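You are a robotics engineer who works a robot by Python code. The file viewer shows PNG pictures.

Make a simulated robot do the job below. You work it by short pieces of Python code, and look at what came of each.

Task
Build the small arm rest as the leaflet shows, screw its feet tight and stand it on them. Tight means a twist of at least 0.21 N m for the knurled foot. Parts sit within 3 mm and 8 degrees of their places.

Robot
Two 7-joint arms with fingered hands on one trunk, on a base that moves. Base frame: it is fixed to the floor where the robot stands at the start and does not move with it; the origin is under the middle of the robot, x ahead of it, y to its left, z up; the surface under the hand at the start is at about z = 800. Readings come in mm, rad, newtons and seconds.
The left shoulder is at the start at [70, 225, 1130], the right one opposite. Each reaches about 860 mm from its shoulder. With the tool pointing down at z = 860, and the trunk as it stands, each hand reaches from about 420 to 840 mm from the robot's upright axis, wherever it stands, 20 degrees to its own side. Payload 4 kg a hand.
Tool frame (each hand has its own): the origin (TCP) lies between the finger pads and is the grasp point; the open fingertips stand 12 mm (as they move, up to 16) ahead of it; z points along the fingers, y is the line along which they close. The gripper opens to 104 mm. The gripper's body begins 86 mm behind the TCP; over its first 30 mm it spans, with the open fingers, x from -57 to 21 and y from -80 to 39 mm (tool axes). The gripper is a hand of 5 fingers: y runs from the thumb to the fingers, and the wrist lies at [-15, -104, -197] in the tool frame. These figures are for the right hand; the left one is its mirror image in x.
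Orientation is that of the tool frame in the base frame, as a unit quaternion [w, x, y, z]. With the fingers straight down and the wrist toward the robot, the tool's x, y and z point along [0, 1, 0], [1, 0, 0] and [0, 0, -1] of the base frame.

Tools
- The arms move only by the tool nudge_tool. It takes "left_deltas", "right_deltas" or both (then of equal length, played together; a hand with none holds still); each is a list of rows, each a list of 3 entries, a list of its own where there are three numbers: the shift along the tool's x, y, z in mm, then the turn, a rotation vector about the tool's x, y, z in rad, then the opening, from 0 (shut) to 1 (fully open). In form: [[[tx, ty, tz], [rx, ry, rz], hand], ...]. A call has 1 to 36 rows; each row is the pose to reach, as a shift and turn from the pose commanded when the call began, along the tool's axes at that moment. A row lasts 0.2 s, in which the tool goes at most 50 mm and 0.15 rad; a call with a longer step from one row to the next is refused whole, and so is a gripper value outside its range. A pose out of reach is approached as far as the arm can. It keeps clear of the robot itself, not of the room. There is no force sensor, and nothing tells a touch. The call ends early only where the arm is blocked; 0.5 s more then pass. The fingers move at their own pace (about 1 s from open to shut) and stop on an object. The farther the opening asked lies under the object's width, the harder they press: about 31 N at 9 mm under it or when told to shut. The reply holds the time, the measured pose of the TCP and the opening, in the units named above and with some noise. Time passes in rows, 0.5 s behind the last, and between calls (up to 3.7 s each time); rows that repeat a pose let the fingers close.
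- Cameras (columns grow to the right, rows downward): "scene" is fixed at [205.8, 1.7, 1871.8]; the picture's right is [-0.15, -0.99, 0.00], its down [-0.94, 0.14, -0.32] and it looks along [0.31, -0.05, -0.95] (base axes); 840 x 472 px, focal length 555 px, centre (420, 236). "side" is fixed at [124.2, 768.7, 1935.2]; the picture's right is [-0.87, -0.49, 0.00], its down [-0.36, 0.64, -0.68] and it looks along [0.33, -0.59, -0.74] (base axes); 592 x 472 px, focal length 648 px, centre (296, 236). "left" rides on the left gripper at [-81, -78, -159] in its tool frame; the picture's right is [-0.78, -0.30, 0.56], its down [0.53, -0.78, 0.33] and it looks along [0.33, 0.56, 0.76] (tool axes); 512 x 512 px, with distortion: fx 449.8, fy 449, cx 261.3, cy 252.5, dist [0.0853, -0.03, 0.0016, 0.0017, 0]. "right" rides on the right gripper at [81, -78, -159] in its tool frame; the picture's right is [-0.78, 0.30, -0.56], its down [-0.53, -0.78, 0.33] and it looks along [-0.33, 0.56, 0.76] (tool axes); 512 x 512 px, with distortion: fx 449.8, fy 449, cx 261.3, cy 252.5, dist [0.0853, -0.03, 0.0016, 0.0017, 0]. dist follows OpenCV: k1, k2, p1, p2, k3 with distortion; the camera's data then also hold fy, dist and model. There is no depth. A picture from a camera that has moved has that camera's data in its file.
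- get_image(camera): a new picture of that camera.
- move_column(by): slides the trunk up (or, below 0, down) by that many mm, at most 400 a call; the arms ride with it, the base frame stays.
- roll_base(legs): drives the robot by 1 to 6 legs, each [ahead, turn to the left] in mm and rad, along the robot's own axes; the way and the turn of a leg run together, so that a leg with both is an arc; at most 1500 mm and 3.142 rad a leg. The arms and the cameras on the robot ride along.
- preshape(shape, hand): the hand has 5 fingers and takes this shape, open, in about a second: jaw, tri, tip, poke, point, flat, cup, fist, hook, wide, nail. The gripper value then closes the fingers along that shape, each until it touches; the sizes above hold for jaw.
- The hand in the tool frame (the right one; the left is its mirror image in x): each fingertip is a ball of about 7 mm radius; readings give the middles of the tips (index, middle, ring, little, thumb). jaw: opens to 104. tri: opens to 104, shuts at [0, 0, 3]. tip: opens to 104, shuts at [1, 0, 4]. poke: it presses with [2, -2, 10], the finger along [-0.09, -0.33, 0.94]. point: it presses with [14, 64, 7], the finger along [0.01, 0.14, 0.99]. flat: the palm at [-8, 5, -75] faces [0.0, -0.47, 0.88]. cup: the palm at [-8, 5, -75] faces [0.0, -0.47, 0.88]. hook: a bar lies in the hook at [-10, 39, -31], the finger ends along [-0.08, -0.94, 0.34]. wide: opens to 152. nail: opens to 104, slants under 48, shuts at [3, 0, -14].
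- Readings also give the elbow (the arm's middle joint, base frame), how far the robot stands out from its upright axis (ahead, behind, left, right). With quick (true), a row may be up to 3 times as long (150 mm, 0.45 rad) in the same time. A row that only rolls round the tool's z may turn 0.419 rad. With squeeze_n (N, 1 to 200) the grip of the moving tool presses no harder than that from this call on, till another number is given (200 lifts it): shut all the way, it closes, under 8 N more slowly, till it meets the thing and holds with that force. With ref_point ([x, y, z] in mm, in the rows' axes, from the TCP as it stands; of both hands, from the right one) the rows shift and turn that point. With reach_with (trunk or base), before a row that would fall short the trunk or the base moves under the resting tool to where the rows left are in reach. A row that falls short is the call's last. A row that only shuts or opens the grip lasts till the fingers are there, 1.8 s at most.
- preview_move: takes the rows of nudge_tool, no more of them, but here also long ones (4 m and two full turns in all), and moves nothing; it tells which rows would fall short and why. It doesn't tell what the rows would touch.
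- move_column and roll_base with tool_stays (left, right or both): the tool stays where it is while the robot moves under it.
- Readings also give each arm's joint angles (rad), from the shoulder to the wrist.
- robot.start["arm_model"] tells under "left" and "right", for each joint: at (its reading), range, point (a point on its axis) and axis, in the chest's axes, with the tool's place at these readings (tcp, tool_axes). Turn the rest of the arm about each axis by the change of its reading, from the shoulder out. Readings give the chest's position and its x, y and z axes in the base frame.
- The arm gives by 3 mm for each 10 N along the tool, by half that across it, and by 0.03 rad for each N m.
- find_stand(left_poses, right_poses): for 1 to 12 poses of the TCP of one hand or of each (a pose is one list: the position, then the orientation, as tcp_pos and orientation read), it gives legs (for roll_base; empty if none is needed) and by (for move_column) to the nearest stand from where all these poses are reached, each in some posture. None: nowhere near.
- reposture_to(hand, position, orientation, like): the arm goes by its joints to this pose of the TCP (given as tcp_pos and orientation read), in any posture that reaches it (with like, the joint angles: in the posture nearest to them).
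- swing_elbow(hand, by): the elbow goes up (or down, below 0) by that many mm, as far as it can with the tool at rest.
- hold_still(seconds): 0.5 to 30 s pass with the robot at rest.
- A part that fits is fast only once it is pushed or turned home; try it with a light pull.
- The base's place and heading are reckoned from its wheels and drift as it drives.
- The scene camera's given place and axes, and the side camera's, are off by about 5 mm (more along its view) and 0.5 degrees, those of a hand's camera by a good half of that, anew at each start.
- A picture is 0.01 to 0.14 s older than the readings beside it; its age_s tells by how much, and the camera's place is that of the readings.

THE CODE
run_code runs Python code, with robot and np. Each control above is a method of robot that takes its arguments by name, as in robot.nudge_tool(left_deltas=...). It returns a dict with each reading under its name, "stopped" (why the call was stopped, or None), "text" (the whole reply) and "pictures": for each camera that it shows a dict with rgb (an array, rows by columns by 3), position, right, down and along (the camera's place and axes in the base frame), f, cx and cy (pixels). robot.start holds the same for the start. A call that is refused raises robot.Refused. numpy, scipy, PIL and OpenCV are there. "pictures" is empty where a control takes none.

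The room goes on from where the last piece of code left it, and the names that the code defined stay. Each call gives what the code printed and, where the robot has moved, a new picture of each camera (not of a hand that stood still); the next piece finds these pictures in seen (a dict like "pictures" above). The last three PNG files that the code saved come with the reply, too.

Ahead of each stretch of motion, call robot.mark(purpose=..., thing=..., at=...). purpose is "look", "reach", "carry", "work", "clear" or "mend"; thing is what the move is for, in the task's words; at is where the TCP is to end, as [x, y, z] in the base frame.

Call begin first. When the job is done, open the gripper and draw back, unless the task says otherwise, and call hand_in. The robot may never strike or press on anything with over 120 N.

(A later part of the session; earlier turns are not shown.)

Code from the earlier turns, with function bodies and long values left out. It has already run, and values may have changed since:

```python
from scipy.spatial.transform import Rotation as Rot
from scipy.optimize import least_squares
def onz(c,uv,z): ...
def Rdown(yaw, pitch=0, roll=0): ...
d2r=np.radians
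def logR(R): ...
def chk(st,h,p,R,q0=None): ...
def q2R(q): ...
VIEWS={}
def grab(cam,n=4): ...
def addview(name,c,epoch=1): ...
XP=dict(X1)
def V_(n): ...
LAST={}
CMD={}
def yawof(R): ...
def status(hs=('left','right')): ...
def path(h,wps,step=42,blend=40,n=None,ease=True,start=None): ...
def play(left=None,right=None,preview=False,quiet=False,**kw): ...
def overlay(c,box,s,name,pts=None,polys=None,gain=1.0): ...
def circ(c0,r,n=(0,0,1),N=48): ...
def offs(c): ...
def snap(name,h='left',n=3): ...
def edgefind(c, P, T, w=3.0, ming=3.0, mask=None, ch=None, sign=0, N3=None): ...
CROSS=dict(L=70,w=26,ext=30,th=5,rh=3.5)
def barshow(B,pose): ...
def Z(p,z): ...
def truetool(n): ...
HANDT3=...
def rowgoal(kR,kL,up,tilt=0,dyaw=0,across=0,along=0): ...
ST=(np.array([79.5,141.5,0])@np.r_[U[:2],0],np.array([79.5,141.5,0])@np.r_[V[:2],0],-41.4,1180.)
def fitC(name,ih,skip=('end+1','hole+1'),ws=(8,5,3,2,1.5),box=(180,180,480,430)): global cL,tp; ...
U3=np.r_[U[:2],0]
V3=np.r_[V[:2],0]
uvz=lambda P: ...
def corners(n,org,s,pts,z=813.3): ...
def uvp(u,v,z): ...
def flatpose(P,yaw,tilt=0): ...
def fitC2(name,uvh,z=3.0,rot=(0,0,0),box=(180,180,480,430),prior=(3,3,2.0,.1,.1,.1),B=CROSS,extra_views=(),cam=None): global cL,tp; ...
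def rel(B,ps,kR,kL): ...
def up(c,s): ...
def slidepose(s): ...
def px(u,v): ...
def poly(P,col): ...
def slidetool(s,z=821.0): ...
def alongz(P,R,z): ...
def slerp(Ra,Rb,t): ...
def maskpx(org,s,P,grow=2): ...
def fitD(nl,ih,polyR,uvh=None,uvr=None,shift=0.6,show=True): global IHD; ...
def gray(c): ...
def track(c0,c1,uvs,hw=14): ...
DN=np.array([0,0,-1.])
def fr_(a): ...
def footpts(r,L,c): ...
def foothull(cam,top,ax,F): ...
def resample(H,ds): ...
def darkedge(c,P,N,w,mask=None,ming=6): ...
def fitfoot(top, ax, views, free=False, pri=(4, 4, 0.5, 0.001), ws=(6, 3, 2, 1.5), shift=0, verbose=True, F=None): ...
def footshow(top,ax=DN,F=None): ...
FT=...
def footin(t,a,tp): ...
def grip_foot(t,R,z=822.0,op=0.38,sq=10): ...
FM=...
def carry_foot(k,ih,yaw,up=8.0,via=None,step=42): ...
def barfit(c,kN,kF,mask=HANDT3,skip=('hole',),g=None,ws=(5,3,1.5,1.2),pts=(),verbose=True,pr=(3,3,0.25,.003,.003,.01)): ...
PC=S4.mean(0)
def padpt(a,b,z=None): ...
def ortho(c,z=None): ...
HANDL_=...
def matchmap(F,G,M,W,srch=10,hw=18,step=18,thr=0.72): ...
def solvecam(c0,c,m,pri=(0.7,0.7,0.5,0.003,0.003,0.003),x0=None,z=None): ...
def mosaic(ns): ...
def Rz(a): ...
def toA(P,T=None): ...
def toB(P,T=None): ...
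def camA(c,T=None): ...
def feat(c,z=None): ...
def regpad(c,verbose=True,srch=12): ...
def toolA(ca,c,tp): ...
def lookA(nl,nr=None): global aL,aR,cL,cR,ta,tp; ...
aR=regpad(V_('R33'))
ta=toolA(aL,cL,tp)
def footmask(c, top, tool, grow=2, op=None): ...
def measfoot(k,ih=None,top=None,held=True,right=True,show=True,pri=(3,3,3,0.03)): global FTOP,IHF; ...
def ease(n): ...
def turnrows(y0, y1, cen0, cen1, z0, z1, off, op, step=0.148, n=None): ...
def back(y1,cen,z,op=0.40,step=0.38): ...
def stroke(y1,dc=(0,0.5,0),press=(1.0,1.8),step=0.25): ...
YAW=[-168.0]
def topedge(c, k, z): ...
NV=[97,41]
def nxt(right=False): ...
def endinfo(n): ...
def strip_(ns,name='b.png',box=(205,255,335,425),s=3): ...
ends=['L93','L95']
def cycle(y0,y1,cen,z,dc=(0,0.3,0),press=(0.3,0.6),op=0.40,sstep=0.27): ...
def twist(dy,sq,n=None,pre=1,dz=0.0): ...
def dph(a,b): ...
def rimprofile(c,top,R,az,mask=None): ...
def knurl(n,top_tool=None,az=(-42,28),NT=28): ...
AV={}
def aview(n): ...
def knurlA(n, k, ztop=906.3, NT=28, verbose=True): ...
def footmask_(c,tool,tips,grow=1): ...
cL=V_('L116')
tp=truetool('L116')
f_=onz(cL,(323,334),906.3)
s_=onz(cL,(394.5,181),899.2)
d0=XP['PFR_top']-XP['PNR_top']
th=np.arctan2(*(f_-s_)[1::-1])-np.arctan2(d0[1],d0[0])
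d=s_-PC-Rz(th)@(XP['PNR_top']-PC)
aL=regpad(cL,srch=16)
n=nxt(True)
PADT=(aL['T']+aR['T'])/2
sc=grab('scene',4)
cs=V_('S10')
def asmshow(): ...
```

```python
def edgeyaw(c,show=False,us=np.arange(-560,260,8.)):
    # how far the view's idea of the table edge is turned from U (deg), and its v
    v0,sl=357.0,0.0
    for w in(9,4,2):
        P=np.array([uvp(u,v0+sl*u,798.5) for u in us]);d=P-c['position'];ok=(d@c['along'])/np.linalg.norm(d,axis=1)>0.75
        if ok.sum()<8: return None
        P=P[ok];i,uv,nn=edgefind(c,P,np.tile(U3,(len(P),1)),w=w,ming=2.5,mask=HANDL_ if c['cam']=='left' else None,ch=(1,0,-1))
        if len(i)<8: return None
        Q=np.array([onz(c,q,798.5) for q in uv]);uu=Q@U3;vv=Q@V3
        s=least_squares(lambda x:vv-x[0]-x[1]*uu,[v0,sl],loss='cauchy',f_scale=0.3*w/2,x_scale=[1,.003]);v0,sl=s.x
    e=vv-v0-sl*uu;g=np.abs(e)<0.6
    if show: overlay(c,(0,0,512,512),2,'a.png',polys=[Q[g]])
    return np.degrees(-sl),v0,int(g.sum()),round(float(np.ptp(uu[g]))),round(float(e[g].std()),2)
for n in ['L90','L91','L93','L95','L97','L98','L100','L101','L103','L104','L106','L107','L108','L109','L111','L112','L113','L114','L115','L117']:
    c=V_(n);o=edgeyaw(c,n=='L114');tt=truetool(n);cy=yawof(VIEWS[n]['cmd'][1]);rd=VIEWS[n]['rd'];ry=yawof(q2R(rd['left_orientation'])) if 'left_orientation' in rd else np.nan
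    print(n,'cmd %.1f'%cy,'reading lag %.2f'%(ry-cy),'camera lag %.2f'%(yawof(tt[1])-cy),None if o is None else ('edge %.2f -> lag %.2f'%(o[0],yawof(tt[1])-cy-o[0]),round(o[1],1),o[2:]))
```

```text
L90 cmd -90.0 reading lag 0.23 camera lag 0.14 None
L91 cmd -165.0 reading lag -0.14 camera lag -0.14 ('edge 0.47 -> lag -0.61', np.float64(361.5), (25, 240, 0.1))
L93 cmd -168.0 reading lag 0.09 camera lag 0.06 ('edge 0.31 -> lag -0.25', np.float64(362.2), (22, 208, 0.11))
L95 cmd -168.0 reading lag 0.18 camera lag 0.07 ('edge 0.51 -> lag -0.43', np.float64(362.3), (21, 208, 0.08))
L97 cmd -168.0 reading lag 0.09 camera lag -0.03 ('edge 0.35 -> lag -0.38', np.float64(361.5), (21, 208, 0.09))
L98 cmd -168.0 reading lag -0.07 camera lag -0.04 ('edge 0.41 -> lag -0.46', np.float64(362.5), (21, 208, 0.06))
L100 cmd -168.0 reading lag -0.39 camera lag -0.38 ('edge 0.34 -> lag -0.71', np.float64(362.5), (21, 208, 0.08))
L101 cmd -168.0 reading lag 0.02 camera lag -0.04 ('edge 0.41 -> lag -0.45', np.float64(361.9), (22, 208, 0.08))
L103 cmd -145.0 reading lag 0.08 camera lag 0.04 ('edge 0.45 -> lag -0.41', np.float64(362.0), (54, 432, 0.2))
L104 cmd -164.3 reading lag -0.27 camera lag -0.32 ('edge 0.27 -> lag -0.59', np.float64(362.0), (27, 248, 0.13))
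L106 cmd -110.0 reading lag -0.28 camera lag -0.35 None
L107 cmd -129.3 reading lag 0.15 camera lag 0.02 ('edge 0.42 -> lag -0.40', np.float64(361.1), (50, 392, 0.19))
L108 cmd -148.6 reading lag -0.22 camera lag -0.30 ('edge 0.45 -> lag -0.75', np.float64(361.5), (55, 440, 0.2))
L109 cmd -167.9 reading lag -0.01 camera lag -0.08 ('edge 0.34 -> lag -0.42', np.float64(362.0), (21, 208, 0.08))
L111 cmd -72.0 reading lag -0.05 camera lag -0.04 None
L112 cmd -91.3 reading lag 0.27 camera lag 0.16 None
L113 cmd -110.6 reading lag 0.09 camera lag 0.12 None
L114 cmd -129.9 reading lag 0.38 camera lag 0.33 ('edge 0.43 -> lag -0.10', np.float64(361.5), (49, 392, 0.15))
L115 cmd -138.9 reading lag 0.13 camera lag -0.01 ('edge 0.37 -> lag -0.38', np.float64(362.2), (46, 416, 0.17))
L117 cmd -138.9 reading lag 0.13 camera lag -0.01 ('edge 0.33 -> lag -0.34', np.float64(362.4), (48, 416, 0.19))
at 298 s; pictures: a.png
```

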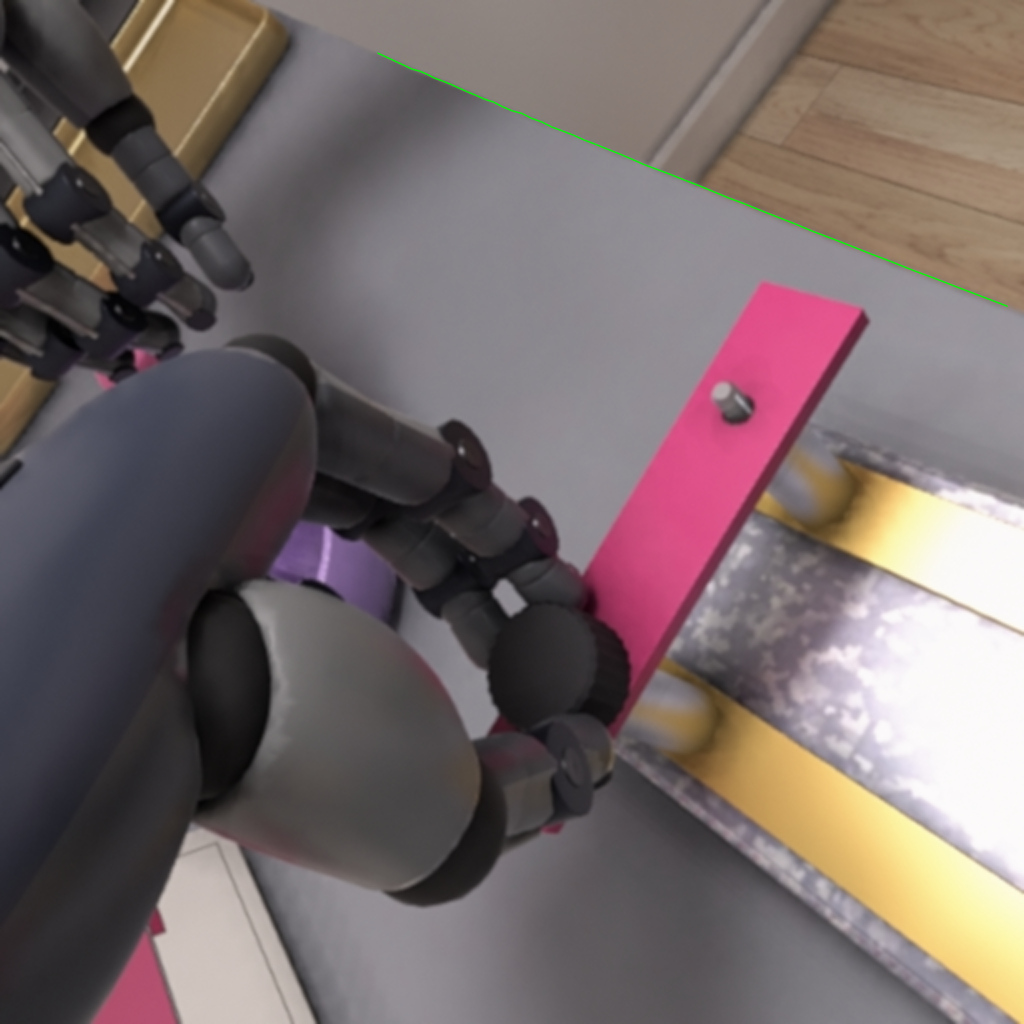

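```python
RF=Rdown(d2r(-32));p0,R0=CMD['left']
wps=[(p0+[2,-3,36],None,0.0),(np.array([560,-110,945.]),Rdown(d2r(-90)),0.38),(Z(FT['F4'],885)+[-50,-8,0],RF,0.38),(Z(FT['F4'],848),RF,0.38)]
ps=path('left',wps,step=46,blend=30);print([uvz(p[0]).round().tolist()+[round(yawof(p[1]))] for p in ps])
r=play(left=ps,preview=True)
S=toB(XP['PNR_top']);e,q0,mg,el=chk(ST,'left',Z(S,908),Rdown(d2r(-97)),np.array(LAST['left_joint angles']))
for sgn in(1,-1):
    q=q0.copy();out=[]
    for yw in np.arange(-97,-97+sgn*260,sgn*10):
        e,q,mg,el=chk(ST,'left',Z(S,908),Rdown(d2r(yw)),q);out.append((int(yw),round(float(mg.min()),2),int(np.argmin(mg))))
        if e>1 or mg.min()<0.02: break
    print(out[-6:])
```

```text
[[-147.0, 515.0, 930.0, -139], [-117.0, 523.0, 942.0, -131], [-84.0, 532.0, 942.0, -124], [-52.0, 540.0, 943.0, -116], [-19.0, 548.0, 944.0, -108], [13.0, 556.0, 944.0, -101], [45.0, 565.0, 944.0, -93], [74.0, 579.0, 940.0, -85], [100.0, 598.0, 932.0, -78], [126.0, 617.0, 924.0, -70], [152.0, 636.0, 917.0, -63], [178.0, 655.0, 909.0, -55], [204.0, 674.0, 901.0, -47], [230.0, 694.0, 893.0, -40], [258.0, 719.0, 879.0, -33], [272.0, 745.0, 858.0, -32], [279.0, 758.0, 848.0, -32]]
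17 rows: every row is in reach
left fingertips at the last pose, as now bent (base frame): [[809.0, 34.0, 845.0], [810.0, 51.0, 850.0], [817.0, 67.0, 914.0], [821.0, 78.0, 918.0], [808.0, 41.0, 851.0]]
[(-7, 0.21, 1), (3, 0.16, 1), (13, 0.11, 1), (23, 0.06, 1), (33, 0.02, 1), (43, 0.0, 1)]
[(-187, 0.36, 1), (-197, 0.29, 1), (-207, 0.21, 1), (-217, 0.13, 1), (-227, 0.05, 1), (-237, 0.0, 1)]
at 298 s; pictures: scene, side
```

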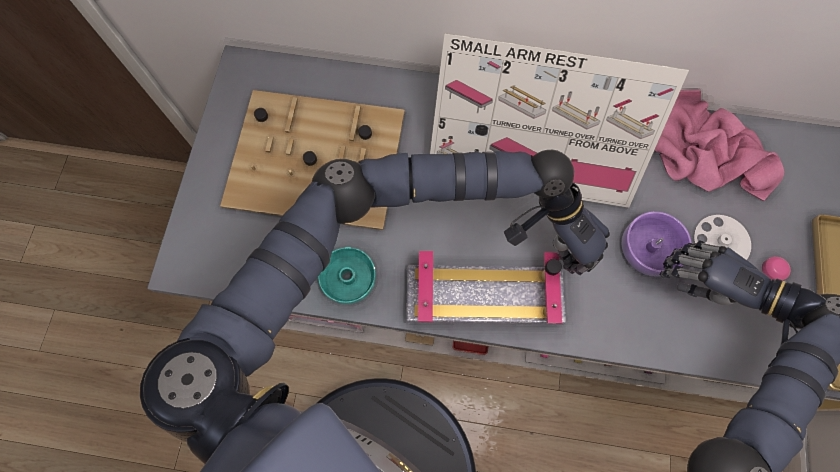

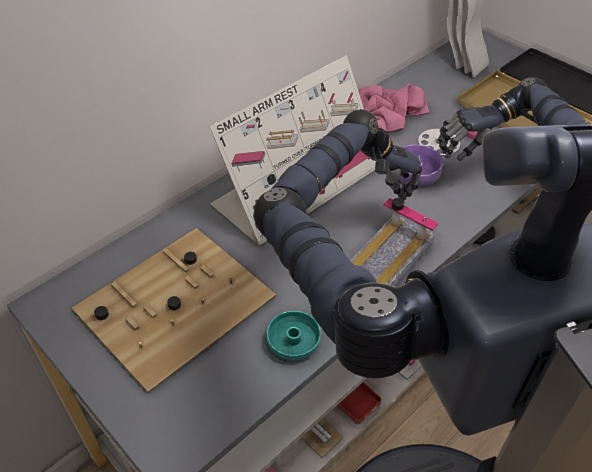

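```python
robot.mark(purpose='reach',thing='knurled foot',at=Z(FT['F4'],822).tolist())
r=play(left=ps,squeeze_n=10)
def lookfoot(k):
    global cL,tp
    n='L%d'%NV[0];NV[0]+=1;c=snap(n);offs(c);cL=V_(n);tp=truetool(n)
    t,a=fitfoot(FT[k],DN,[(cL,HANDT3,0.3)],pri=(4,4,0.3,0.001));footin(t,a,tp)
    tips=[(circ(Z(t,814.5)+tp[1]@np.r_[q[0],q[1]+0.5,0],rr),(0,255,255)) for q,rr in zip(np.array(LAST['left_fingertips'])[[0,1,4]],(6.5,6.5,8.5))]
    overlay(cL,(180,200,480,480),3,'a.png',polys=footshow(t,a)+tips,gain=1.3);return t,a
t,a=lookfoot('F4')
```

```text
t 302.0 stopped None chest [78.9, 141.3, 1182.2]
left [806.6  42.7 848.3] yaw -32.20 zaxis [-0.003  0.001 -1.   ] err [ 0.3 -1.6  0.3] [ 0.0008  0.0027 -0.0035] w 36.8 elbow [588.3, 374.7, 1132.8] q [1.276, 1.11, -1.588, 1.525, 0.956, -0.791, 0.857]
campose [805.94  42.79 847.12] yaw -32.23 minus cmd [-0.36 -1.51 -0.88] [ 0.0001  0.0018 -0.0039]
 foot [806.6   44.48 822.71] axis [ 0. -0. -1.]  [(56, -0.0, 0.17)] sd [0.15 0.06 0.26 0.   0.  ] shift []
  foot in hand [ 1.79 -0.31 24.41] axis [0. 0. 1.]
at 302 s; pictures: scene, left, side, a.png
```

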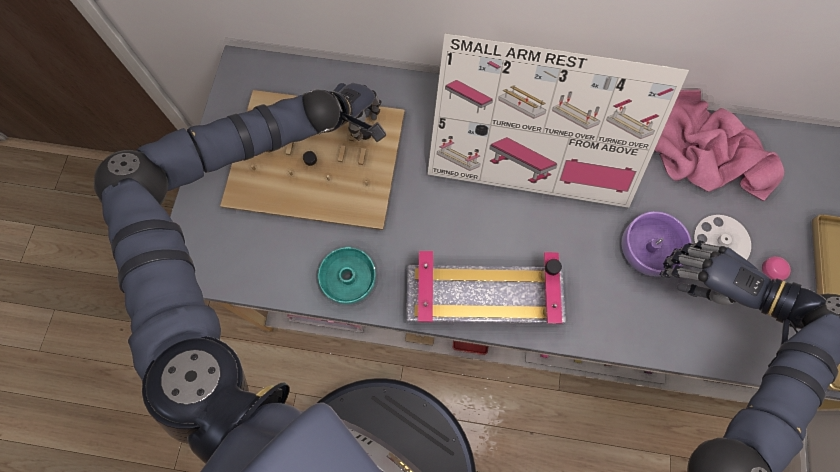

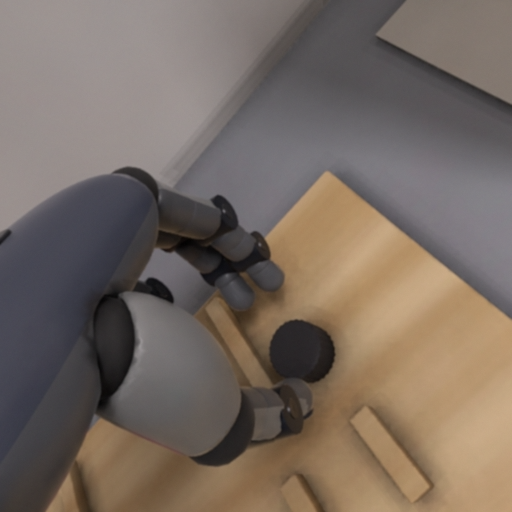

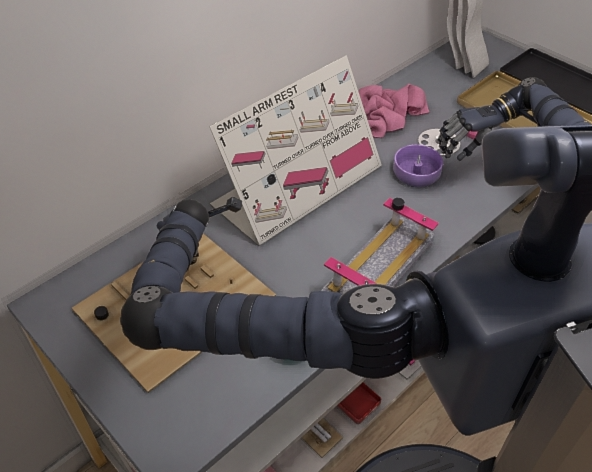

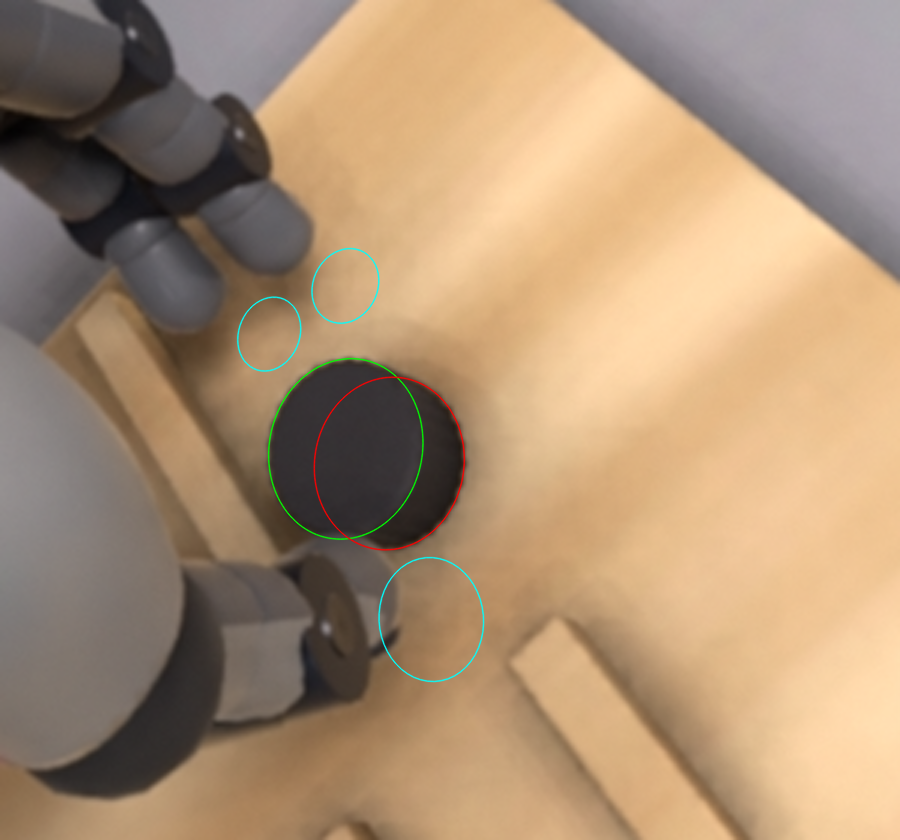

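```python
r=grip_foot(t-0.5*RF[:,0],RF,z=821.7)
n='L%d'%NV[0];NV[0]+=1;snap(n);cL=V_(n);tp=truetool(n);print(LAST['left_fingertips'])
t2,a2=fitfoot(t,DN,[(cL,FM,0.3)],pri=(4,4,0.3,0.01));IHF=footin(t2,a2,tp)
def carry_foot(k,ih,yaw,up=6.0,via=None,step=44):
    R=Rdown(d2r(yaw));ph=toB(XP[k+'_top'])+[0,0,16.1+up]-R@ih[0];p0,R0=CMD['left']
    wps=[(p0+[0,0,40],None,0.0)]+[(np.array(v,float),Rdown(d2r(f)),0.0) for v,f in via]+[(ph+[8,12,24],R,0.0),(ph,R,0.0)]
    return path('left',wps,step=step,blend=30),ph
ps,ph=carry_foot('PNR',IHF,10,via=[(uvp(230,660,905),-32),((540,-110,950),-20)])
print([uvz(p[0]).round().tolist()+[round(yawof(p[1]))] for p in ps])
r=play(left=ps,preview=True)
if 'every row is in reach' in r['text'] and abs(IHF[0][0])<3 and 14<LAST['left_grip_width']<24:
    robot.mark(purpose='carry',thing='knurled foot',at=(ph-[0,0,11]).tolist())
    r=play(left=ps,squeeze_n=10)
    n=nxt(True);measfoot('PNR')
```

```text
shift [  0.8    0.99 -25.42]
t 304.3 stopped None chest [78.9, 141.2, 1182.2]
left [807.2  43.4 821.8] yaw -32.26 zaxis [ 0.  0. -1.] err [ 0.1  -1.89 -0.78] [ 0.      0.     -0.0045] w 21.0 elbow [589.9, 371.1, 1123.1] q [1.227, 1.089, -1.592, 1.489, 0.916, -0.742, 0.883]
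[[-8.1, 18.1, 3.8], [9.0, 18.9, 3.9], [24.7, -7.7, -59.7], [36.6, -7.1, -66.9], [-0.1, -17.4, 3.1]]
 foot [808.8   43.4  823.03] axis [ 0.  0. -1.]  [(34, 0.13, 0.32)] sd [0.17 0.12 0.24 0.01 0.01] shift []
  foot in hand [ 1.12  1.79 -0.82] axis [ 0. -0.  1.]
[[280.0, 758.0, 847.0, -32], [266.0, 731.0, 874.0, -32], [247.0, 694.0, 890.0, -32], [225.0, 660.0, 905.0, -31], [191.0, 635.0, 915.0, -29], [155.0, 612.0, 924.0, -27], [118.0, 590.0, 933.0, -24], [82.0, 567.0, 943.0, -22], [46.0, 544.0, 949.0, -18], [9.0, 520.0, 949.0, -13], [-28.0, 496.0, 948.0, -6], [-64.0, 472.0, 946.0, 0], [-101.0, 448.0, 945.0, 6], [-129.0, 432.0, 935.0, 10], [-138.0, 429.0, 920.0, 10]]
15 rows: every row is in reach
left fingertips at the last pose, as now bent (base frame): [[389.0, -263.0, 917.0], [387.0, -246.0, 917.0], [358.0, -234.0, 981.0], [357.0, -225.0, 987.0], [353.0, -261.0, 918.0]]
t 307.9 stopped None chest [79.6, 140.4, 1184.0]
left [ 369.6 -257.9  921.9] yaw 9.98 zaxis [ 0.002 -0.001 -1.   ] err [-0.33 -0.5   1.37] [-0.0013 -0.0015 -0.0004] w 22.1 elbow [453.4, -16.5, 1153.7] q [1.468, -0.239, -1.67, 1.321, 1.068, -1.97, 2.396]
  pad by left n 27 rms 0.09 shift [-3.2  26.56  0.07] turn -1.16 deg at look point [-5.7  26.91  0.07]
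  pad by right n 50 rms 0.14 shift [-3.04 26.45 -0.08] turn -1.30 deg at look point [-4.93 26.66 -0.08]
 foot [ 377.23 -286.01  923.58] axis [-0.08 -0.04 -1.  ]  [(31, 0.02, 0.33), (22, -0.05, 0.14)] sd [0.09 0.09 0.08 0.01 0.01] shift []
  foot in hand [ 0.11  2.65 -2.31] axis [-0.03 -0.09  1.  ]
  bottom centre minus stud tip [-1.13 -3.26  8.3 ]  gap to bar 16.58
at 308 s; pictures: scene, left, side, a.png
```

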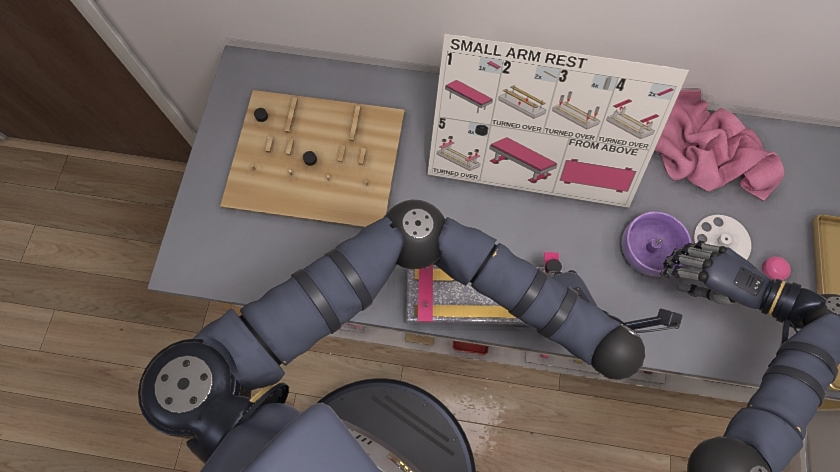

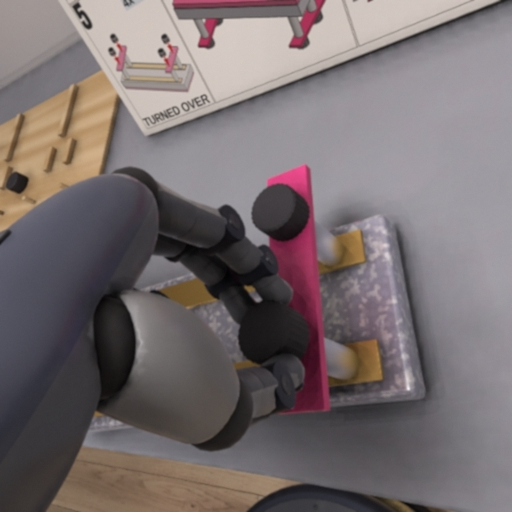

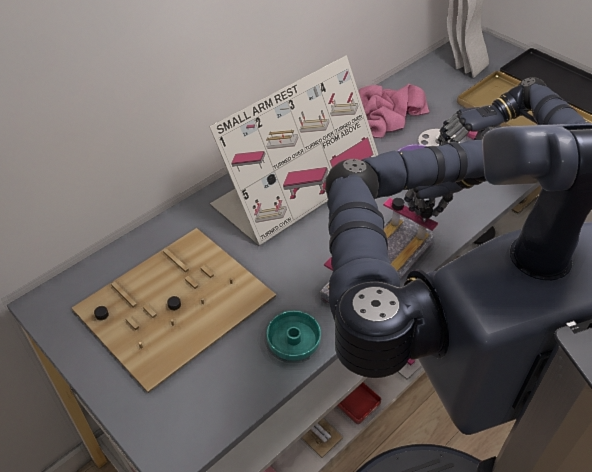

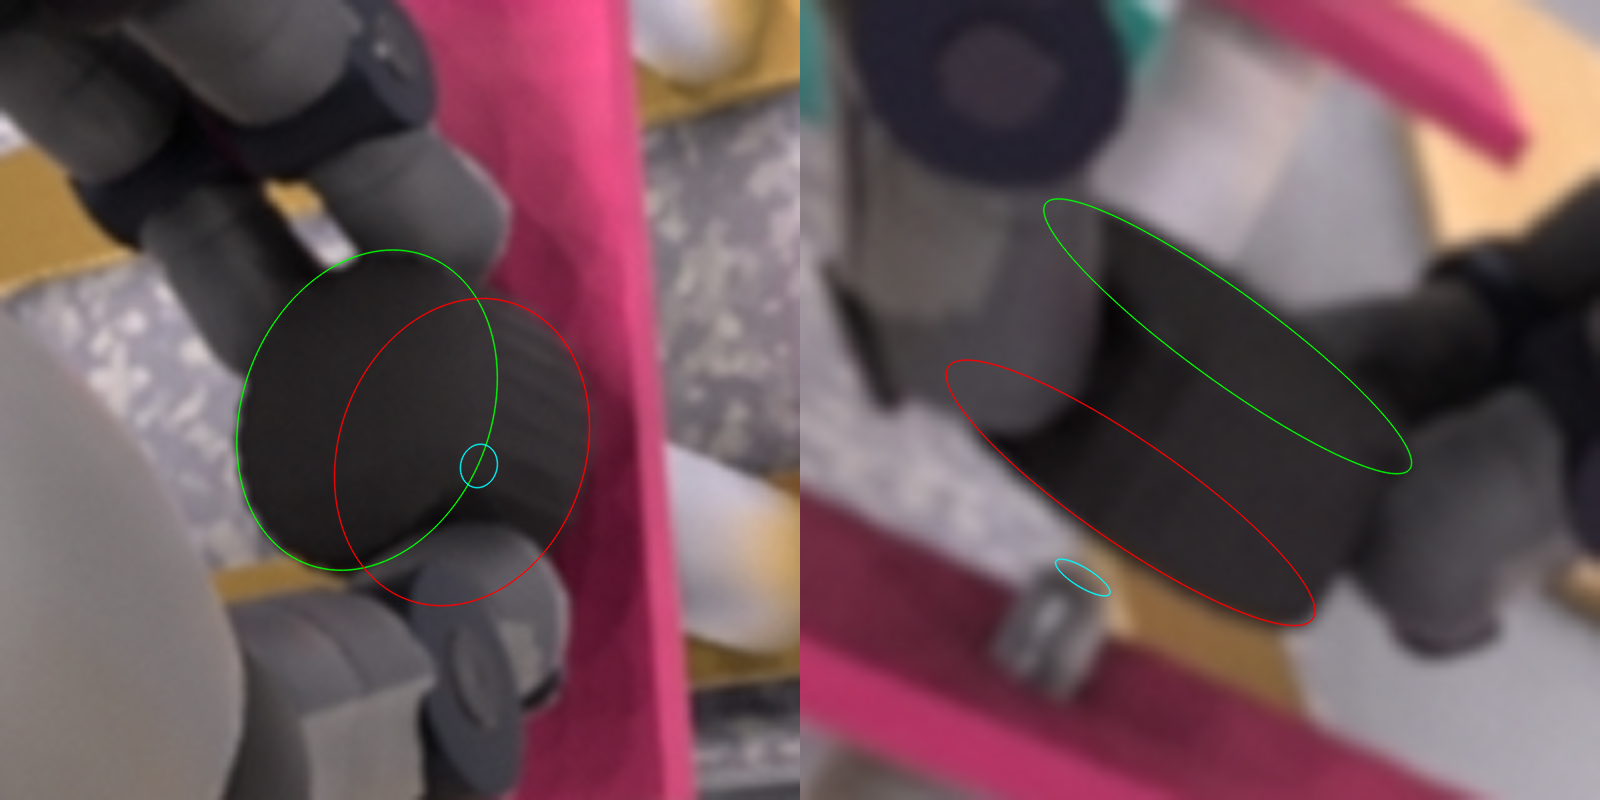

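```python
PADT=(aL['T']+aR['T'])/2
SB=np.array([-0.3,0.1,0])
def enterfoot(k,depth=3.5,fix=0.8,sq=10):
    t,a=ta[0]+ta[1]@IHF[0],ta[1]@IHF[1];b=t+16.1*a;S=XP[k+'_top']+SB
    w=np.cross(a,DN)*fix;Q=Rot.from_rotvec(Rz(PADT[2])@w).as_matrix();p0,R0=CMD['left'];bB=p0+R0@(IHF[0]+16.1*IHF[1]);d=Rz(PADT[2])@(S-b);h=-d[2];ps=[]
    for f,z in[(.6,h*.75),(1,h*.4),(1,1.0),(1,-depth*.45),(1,-depth)]:
        Qf=Rot.from_rotvec(logR(Q)*f).as_matrix();ps.append((bB+[d[0]*f,d[1]*f,z-h]+Qf@(p0-bB),Qf@R0,0.0))
    return play(left=ps,squeeze_n=sq)
r=enterfoot('PNR',3.5);n=nxt(True);measfoot('PNR');
```

```text
t 309.3 stopped None chest [79.7, 140.4, 1184.0]
left [ 369.6 -255.6  908.9] yaw 9.87 zaxis [ 0.064  0.03  -0.998] err [-0.34 -1.09  0.29] [-0.0033  0.0014 -0.0018] w 22.1 elbow [441.3, -20.2, 1145.8] q [1.452, -0.276, -1.717, 1.286, 1.042, -1.993, 2.4]
  pad by left n 30 rms 0.06 shift [-3.25 26.68 -0.17] turn -1.19 deg at look point [-5.76 27.03 -0.17]
  pad by right n 51 rms 0.14 shift [-2.73 26.68  0.12] turn -1.32 deg at look point [-4.92 26.94  0.12]
 foot [ 377.43 -283.67  911.51] axis [ 0. -0. -1.]  [(20, 0.06, 0.2), (4, 0.03, 0.37)] sd [0.12 0.17 0.33 0.02 0.03] shift []
  foot in hand [ 0.27  2.66 -1.91] axis [-0.02 -0.07  1.  ]
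  bottom centre minus stud tip [ 0.37 -0.26 -3.84]  gap to bar 4.51
at 309 s; pictures: scene, left, side, a.png
```

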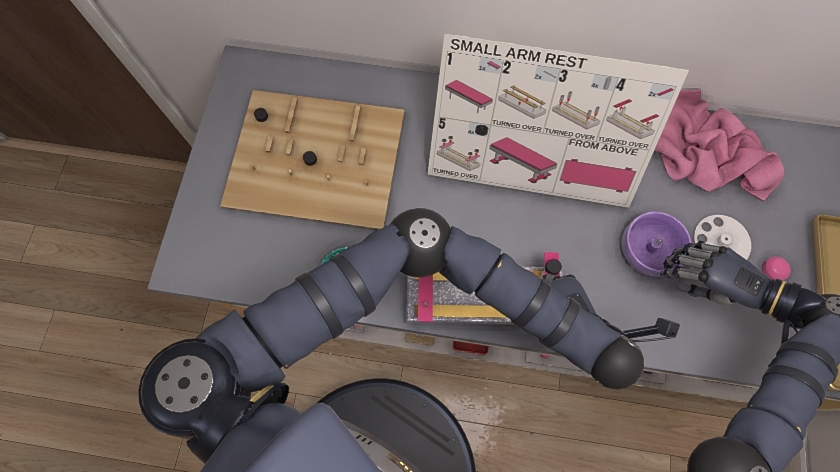

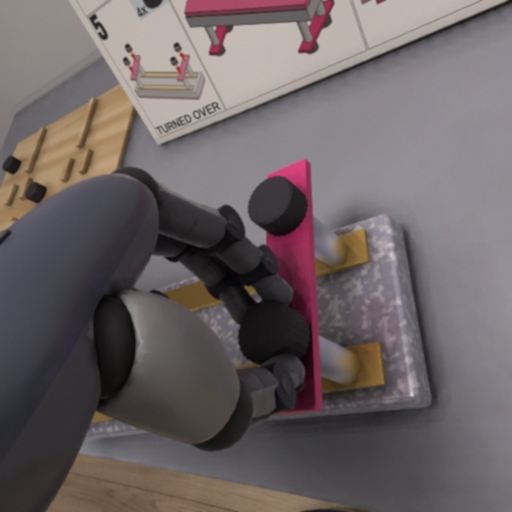

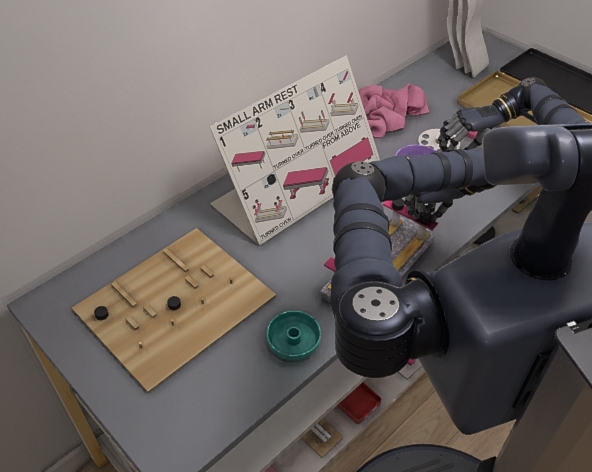

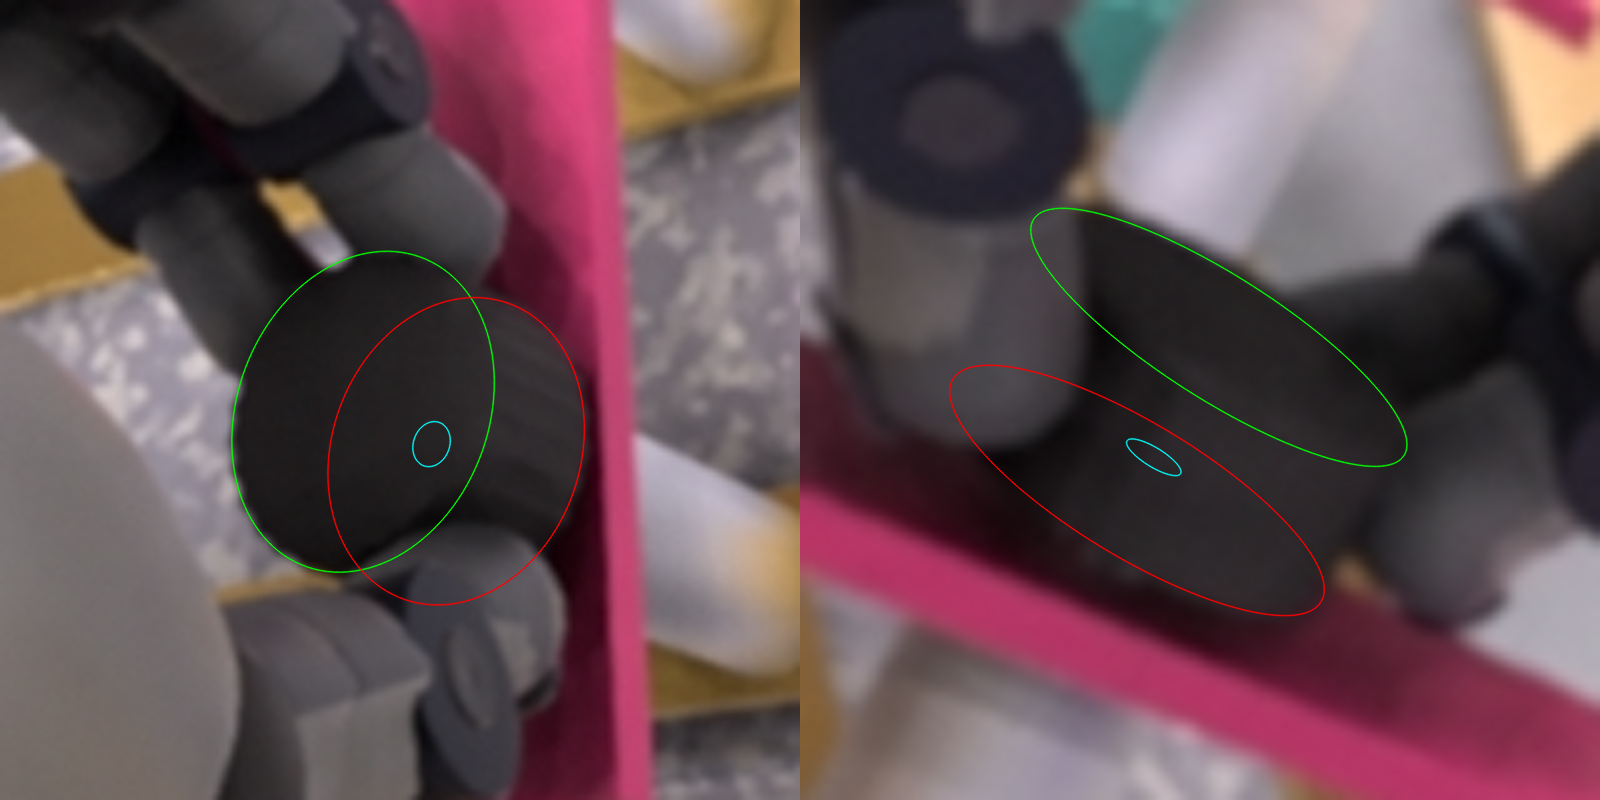

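```python
PADT=(aL['T']+aR['T'])/2
def firstturn(dy,dz=(2.0,3.0),dc=(0,0,0),step=0.22):
    p0,R0=CMD['left'];c0=p0+R0@(IHF[0]+8*IHF[1]);n=1
    while np.diff(np.r_[0,ease(n)]).max()*abs(d2r(dy))>step: n+=1
    ps=[(p0-[0,0,dz[0]],R0,0.0)]
    for f in ease(n):
        Q=Rz(d2r(dy*f));ps.append((c0+Q@(p0-c0)+np.array(dc,float)*f-[0,0,dz[0]+(dz[1]-dz[0])*f],Q@R0,0.0))
    return ps,c0
ps,c0=firstturn(-212,dc=(-0.3,0.4,0),step=0.148);print(len(ps),c0-toB(XP['PNR_top']))
r=play(left=ps,preview=True)
```

```text
27 [0.7  1.81 3.46]
27 rows: left hand would fall short: row 23, 24, 25, 26, 27 (row 23: the arm would meet the robot's body; short by 0.0 mm and 2.74 rad; another posture of the arm reaches the last pose; with reach_with the robot looks for a place from which the rows are in reach)
left fingertips at the last pose, as now bent (base frame): [[362.0, -240.0, 903.0], [354.0, -256.0, 903.0], [373.0, -280.0, 972.0], [371.0, -291.0, 977.0], [390.0, -261.0, 903.0]]
at 309 s; pictures: scene, side
```

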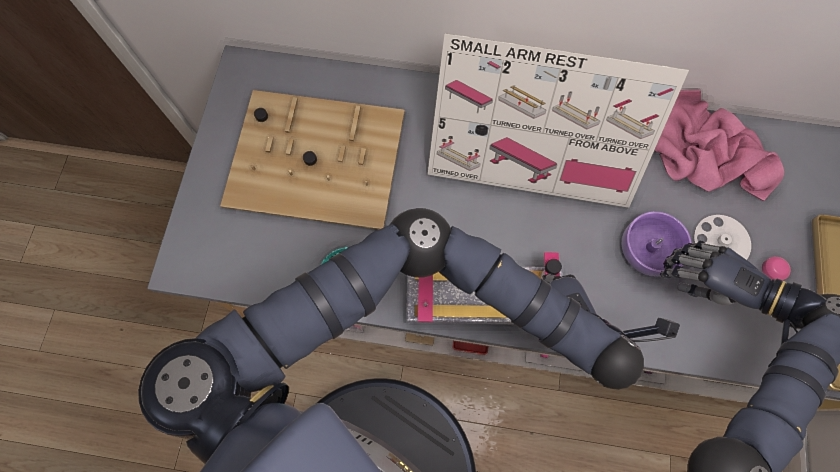

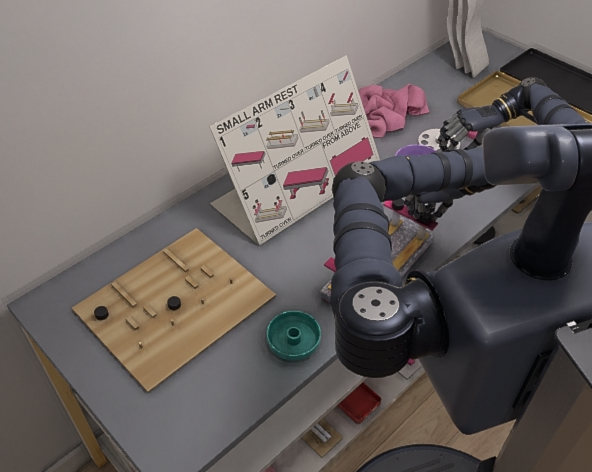

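```python
def rows_of(h,poses):
    p0,R0=CMD[h];out=[];prev=np.zeros(3)
    for p,R,o in poses:
        v=logR(R0.T@R);a=np.linalg.norm(v)
        if a>1e-6:
            alt=v*(1-2*np.pi/a)
            if np.linalg.norm(alt-prev)<np.linalg.norm(v-prev): v=alt
        prev=v;out.append([(R0.T@(p-p0)).round(3).tolist(),v.round(5).tolist(),float(np.clip(o,0,1))])
    return out
ps,c0=firstturn(-212,dc=(-0.3,0.4,0),step=0.22);print(len(ps),rows_of('left',ps)[-3:])
r=play(left=ps,preview=True)
if 'every row is in reach' in r['text']:
    robot.mark(purpose='work',thing='knurled foot',at=Z(toB(XP['PNR_top']),906).tolist())
    try:
        r=play(left=ps,squeeze_n=10);n=nxt(True);measfoot('PNR')
    except robot.Refused as e: print('refused',e)
```

```text
19 [[[0.241, 4.617, 3.25], [-0.07144, -0.237, 3.36549], 0.0], [[-0.267, 4.467, 3.288], [-0.07604, -0.25224, 3.58192], 0.0], [[-0.507, 4.349, 3.304], [-0.07834, -0.25986, 3.69013], 0.0]]
19 rows: every row is in reach
left fingertips at the last pose, as now bent (base frame): [[362.0, -240.0, 903.0], [354.0, -256.0, 903.0], [373.0, -280.0, 972.0], [371.0, -291.0, 977.0], [390.0, -261.0, 903.0]]
t 313.6 stopped None chest [79.7, 142.8, 1180.5]
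left [ 374.1 -254.6  907.9] yaw 157.99 zaxis [-0.081  0.006 -0.997] err [-0.42 -0.45  2.29] [-0.001   0.0079  0.0009] w 21.3 elbow [473.4, -0.6, 1128.7] q [1.405, -0.154, -1.553, 0.728, 2.119, -1.705, -1.911]
  pad by left n 22 rms 0.14 shift [-3.58 28.43  0.27] turn -1.21 deg at look point [-5.62 28.71  0.27]
  pad by right n 37 rms 0.09 shift [-2.76 28.32  0.2 ] turn -1.18 deg at look point [-4.49 28.45  0.2 ]
 foot [ 374.41 -284.78  908.78] axis [ 0.07  0.15 -0.99]  [(18, -0.0, 0.37), (22, 0.27, 0.42)] sd [0.18 0.09 0.06 0.01 0.01] shift []
  foot in hand [ 3.17  4.06 -1.47] axis [-0.19 -0.09  0.98]
  bottom centre minus stud tip [-1.54  1.01 -6.36]  gap to bar 1.78
at 314 s; pictures: scene, left, side, a.png
```

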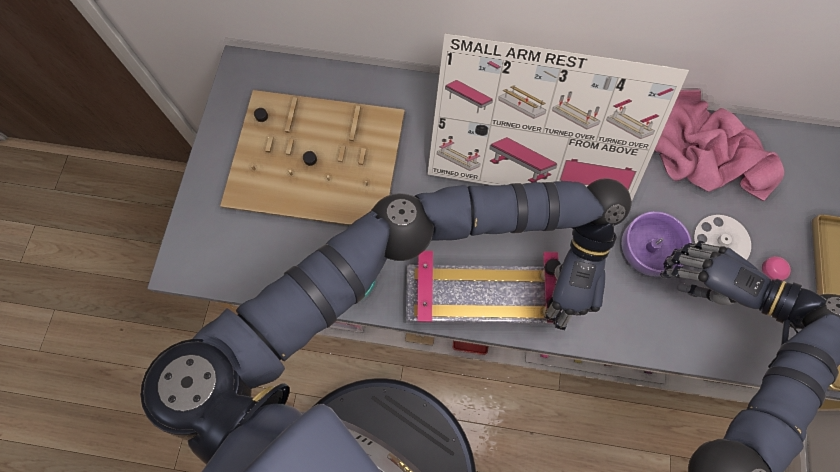

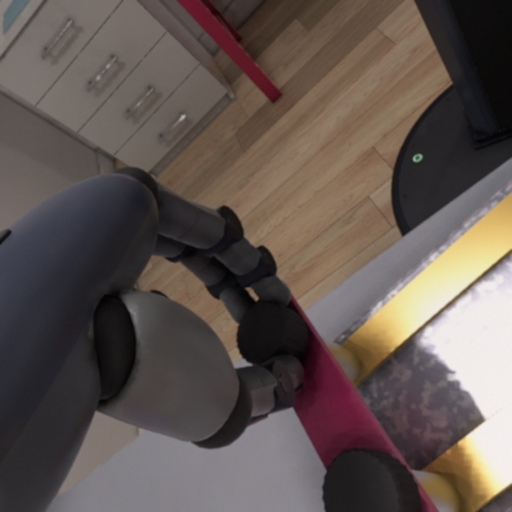

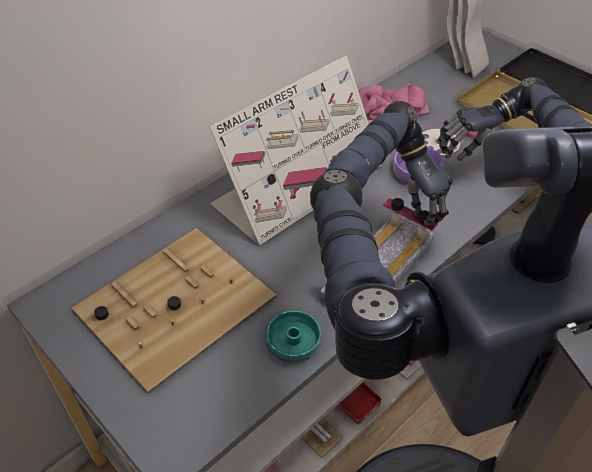

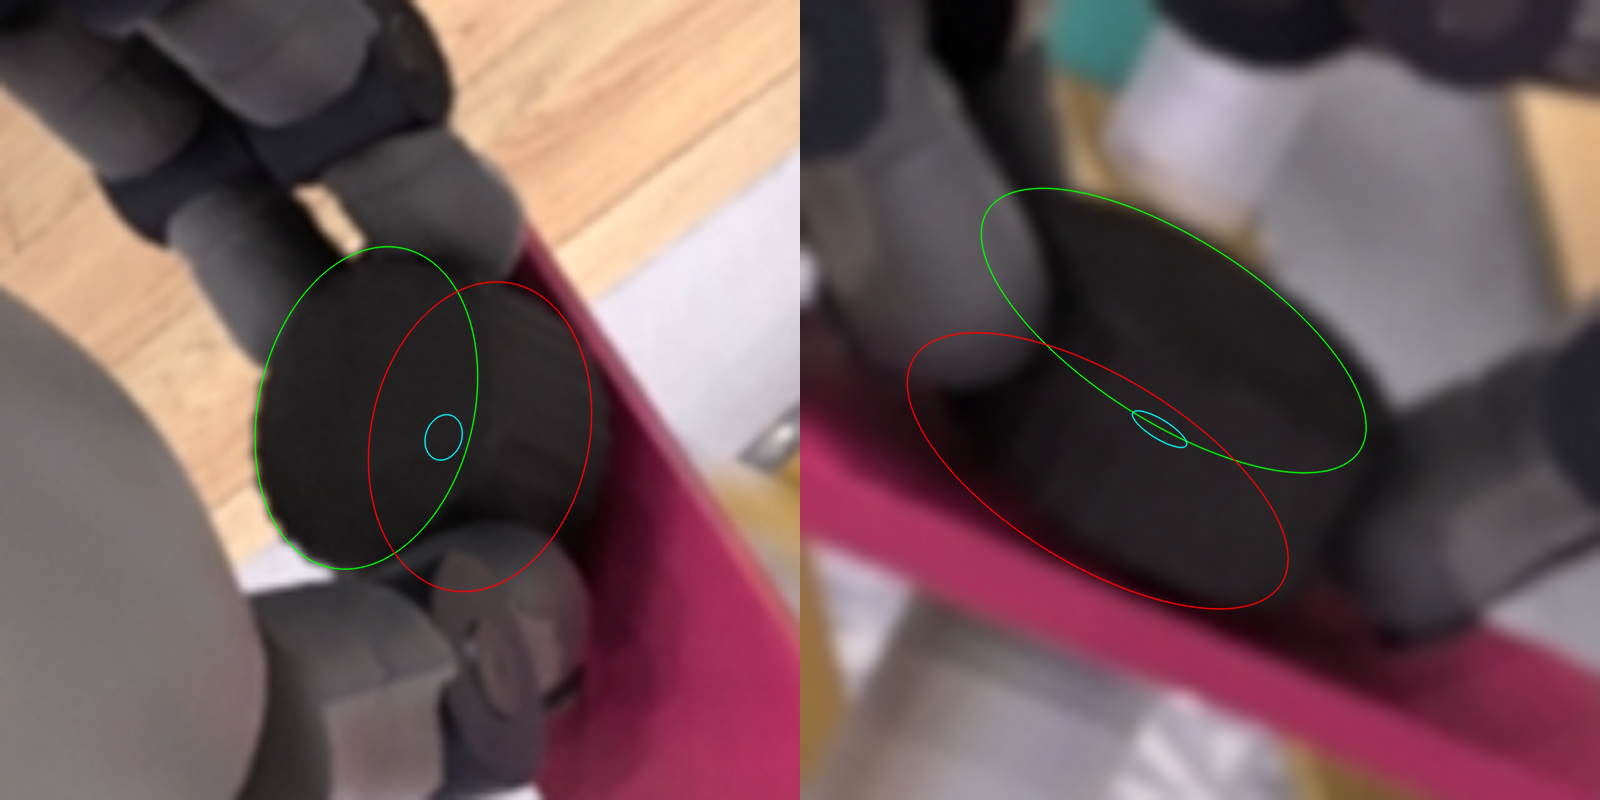

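```python
PADT=(aL['T']+aR['T'])/2;off=np.array([0.9,0.0])
def back0(y0,y1,cen,z,op=0.40,step=0.38):
    # from a tilted pose
    p0,R0=CMD['left'];c0=p0+R0@(IHF[0]+8*IHF[1]);Rn=Rdown(d2r(y0+5));ps=[(p0,R0,op),(Z(c0,z)-Rn@np.r_[off,0],Rn,op)]
    YAW[0]=y1;return ps+turnrows(y0+5,y1,c0,cen,z,z,off,op,step=step)
IHF=(np.array([0.3,2.6,-2.0]),np.array([-0.02,-0.07,1.0]))
cenS=toB(XP['PNR_top'])+[0.2,0.7,0]
r=play(left=back0(-202,4,cenS,907.8),squeeze_n=10)
n=nxt(True);print('tool',ta[0]-XP['PNR_top'],yawof(ta[1]));measfoot('PNR',top=Z(XP['PNR_top'],910),held=False,pri=(2,2,3,0.01));print(topedge(aR,'PNR',FTOP[2]).round(2))
```

```text
t 317.8 stopped None chest [80.1, 141.4, 1179.3]
left [ 371.2 -255.4  907.6] yaw 4.05 zaxis [ 0.  0. -1.] err [-0.68 -1.2  -0.2 ] [0.     0.     0.0009] w 42.2 elbow [461.8, -8.2, 1136.7] q [1.443, -0.199, -1.672, 1.393, 1.005, -1.943, 2.334]
  pad by left n 27 rms 0.09 shift [-2.05 27.49 -0.19] turn -1.24 deg at look point [-4.73 27.87 -0.19]
  pad by right n 43 rms 0.12 shift [-2.78 27.33 -0.2 ] turn -1.22 deg at look point [-4.66 27.52 -0.2 ]
tool [-1.12 -0.57  8.51] 5.294397305108004
 foot [ 376.96 -283.83  909.96] axis [-0.  0. -1.]  [(45, -0.03, 0.5), (35, -0.03, 0.21)] sd [0.09 0.1  0.11 0.01 0.01] shift []
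  foot in hand [ 0.09  1.04 -2.2 ] axis [ 0.01 -0.    1.  ]
  bottom centre minus stud tip [-0.1  -0.33 -5.39]  gap to bar 2.96
[909.7  909.7  909.71 909.79 909.71 909.8  909.8  909.72 909.72 909.8  910.05 910.05]
at 318 s; pictures: scene, left, side, a.png
```

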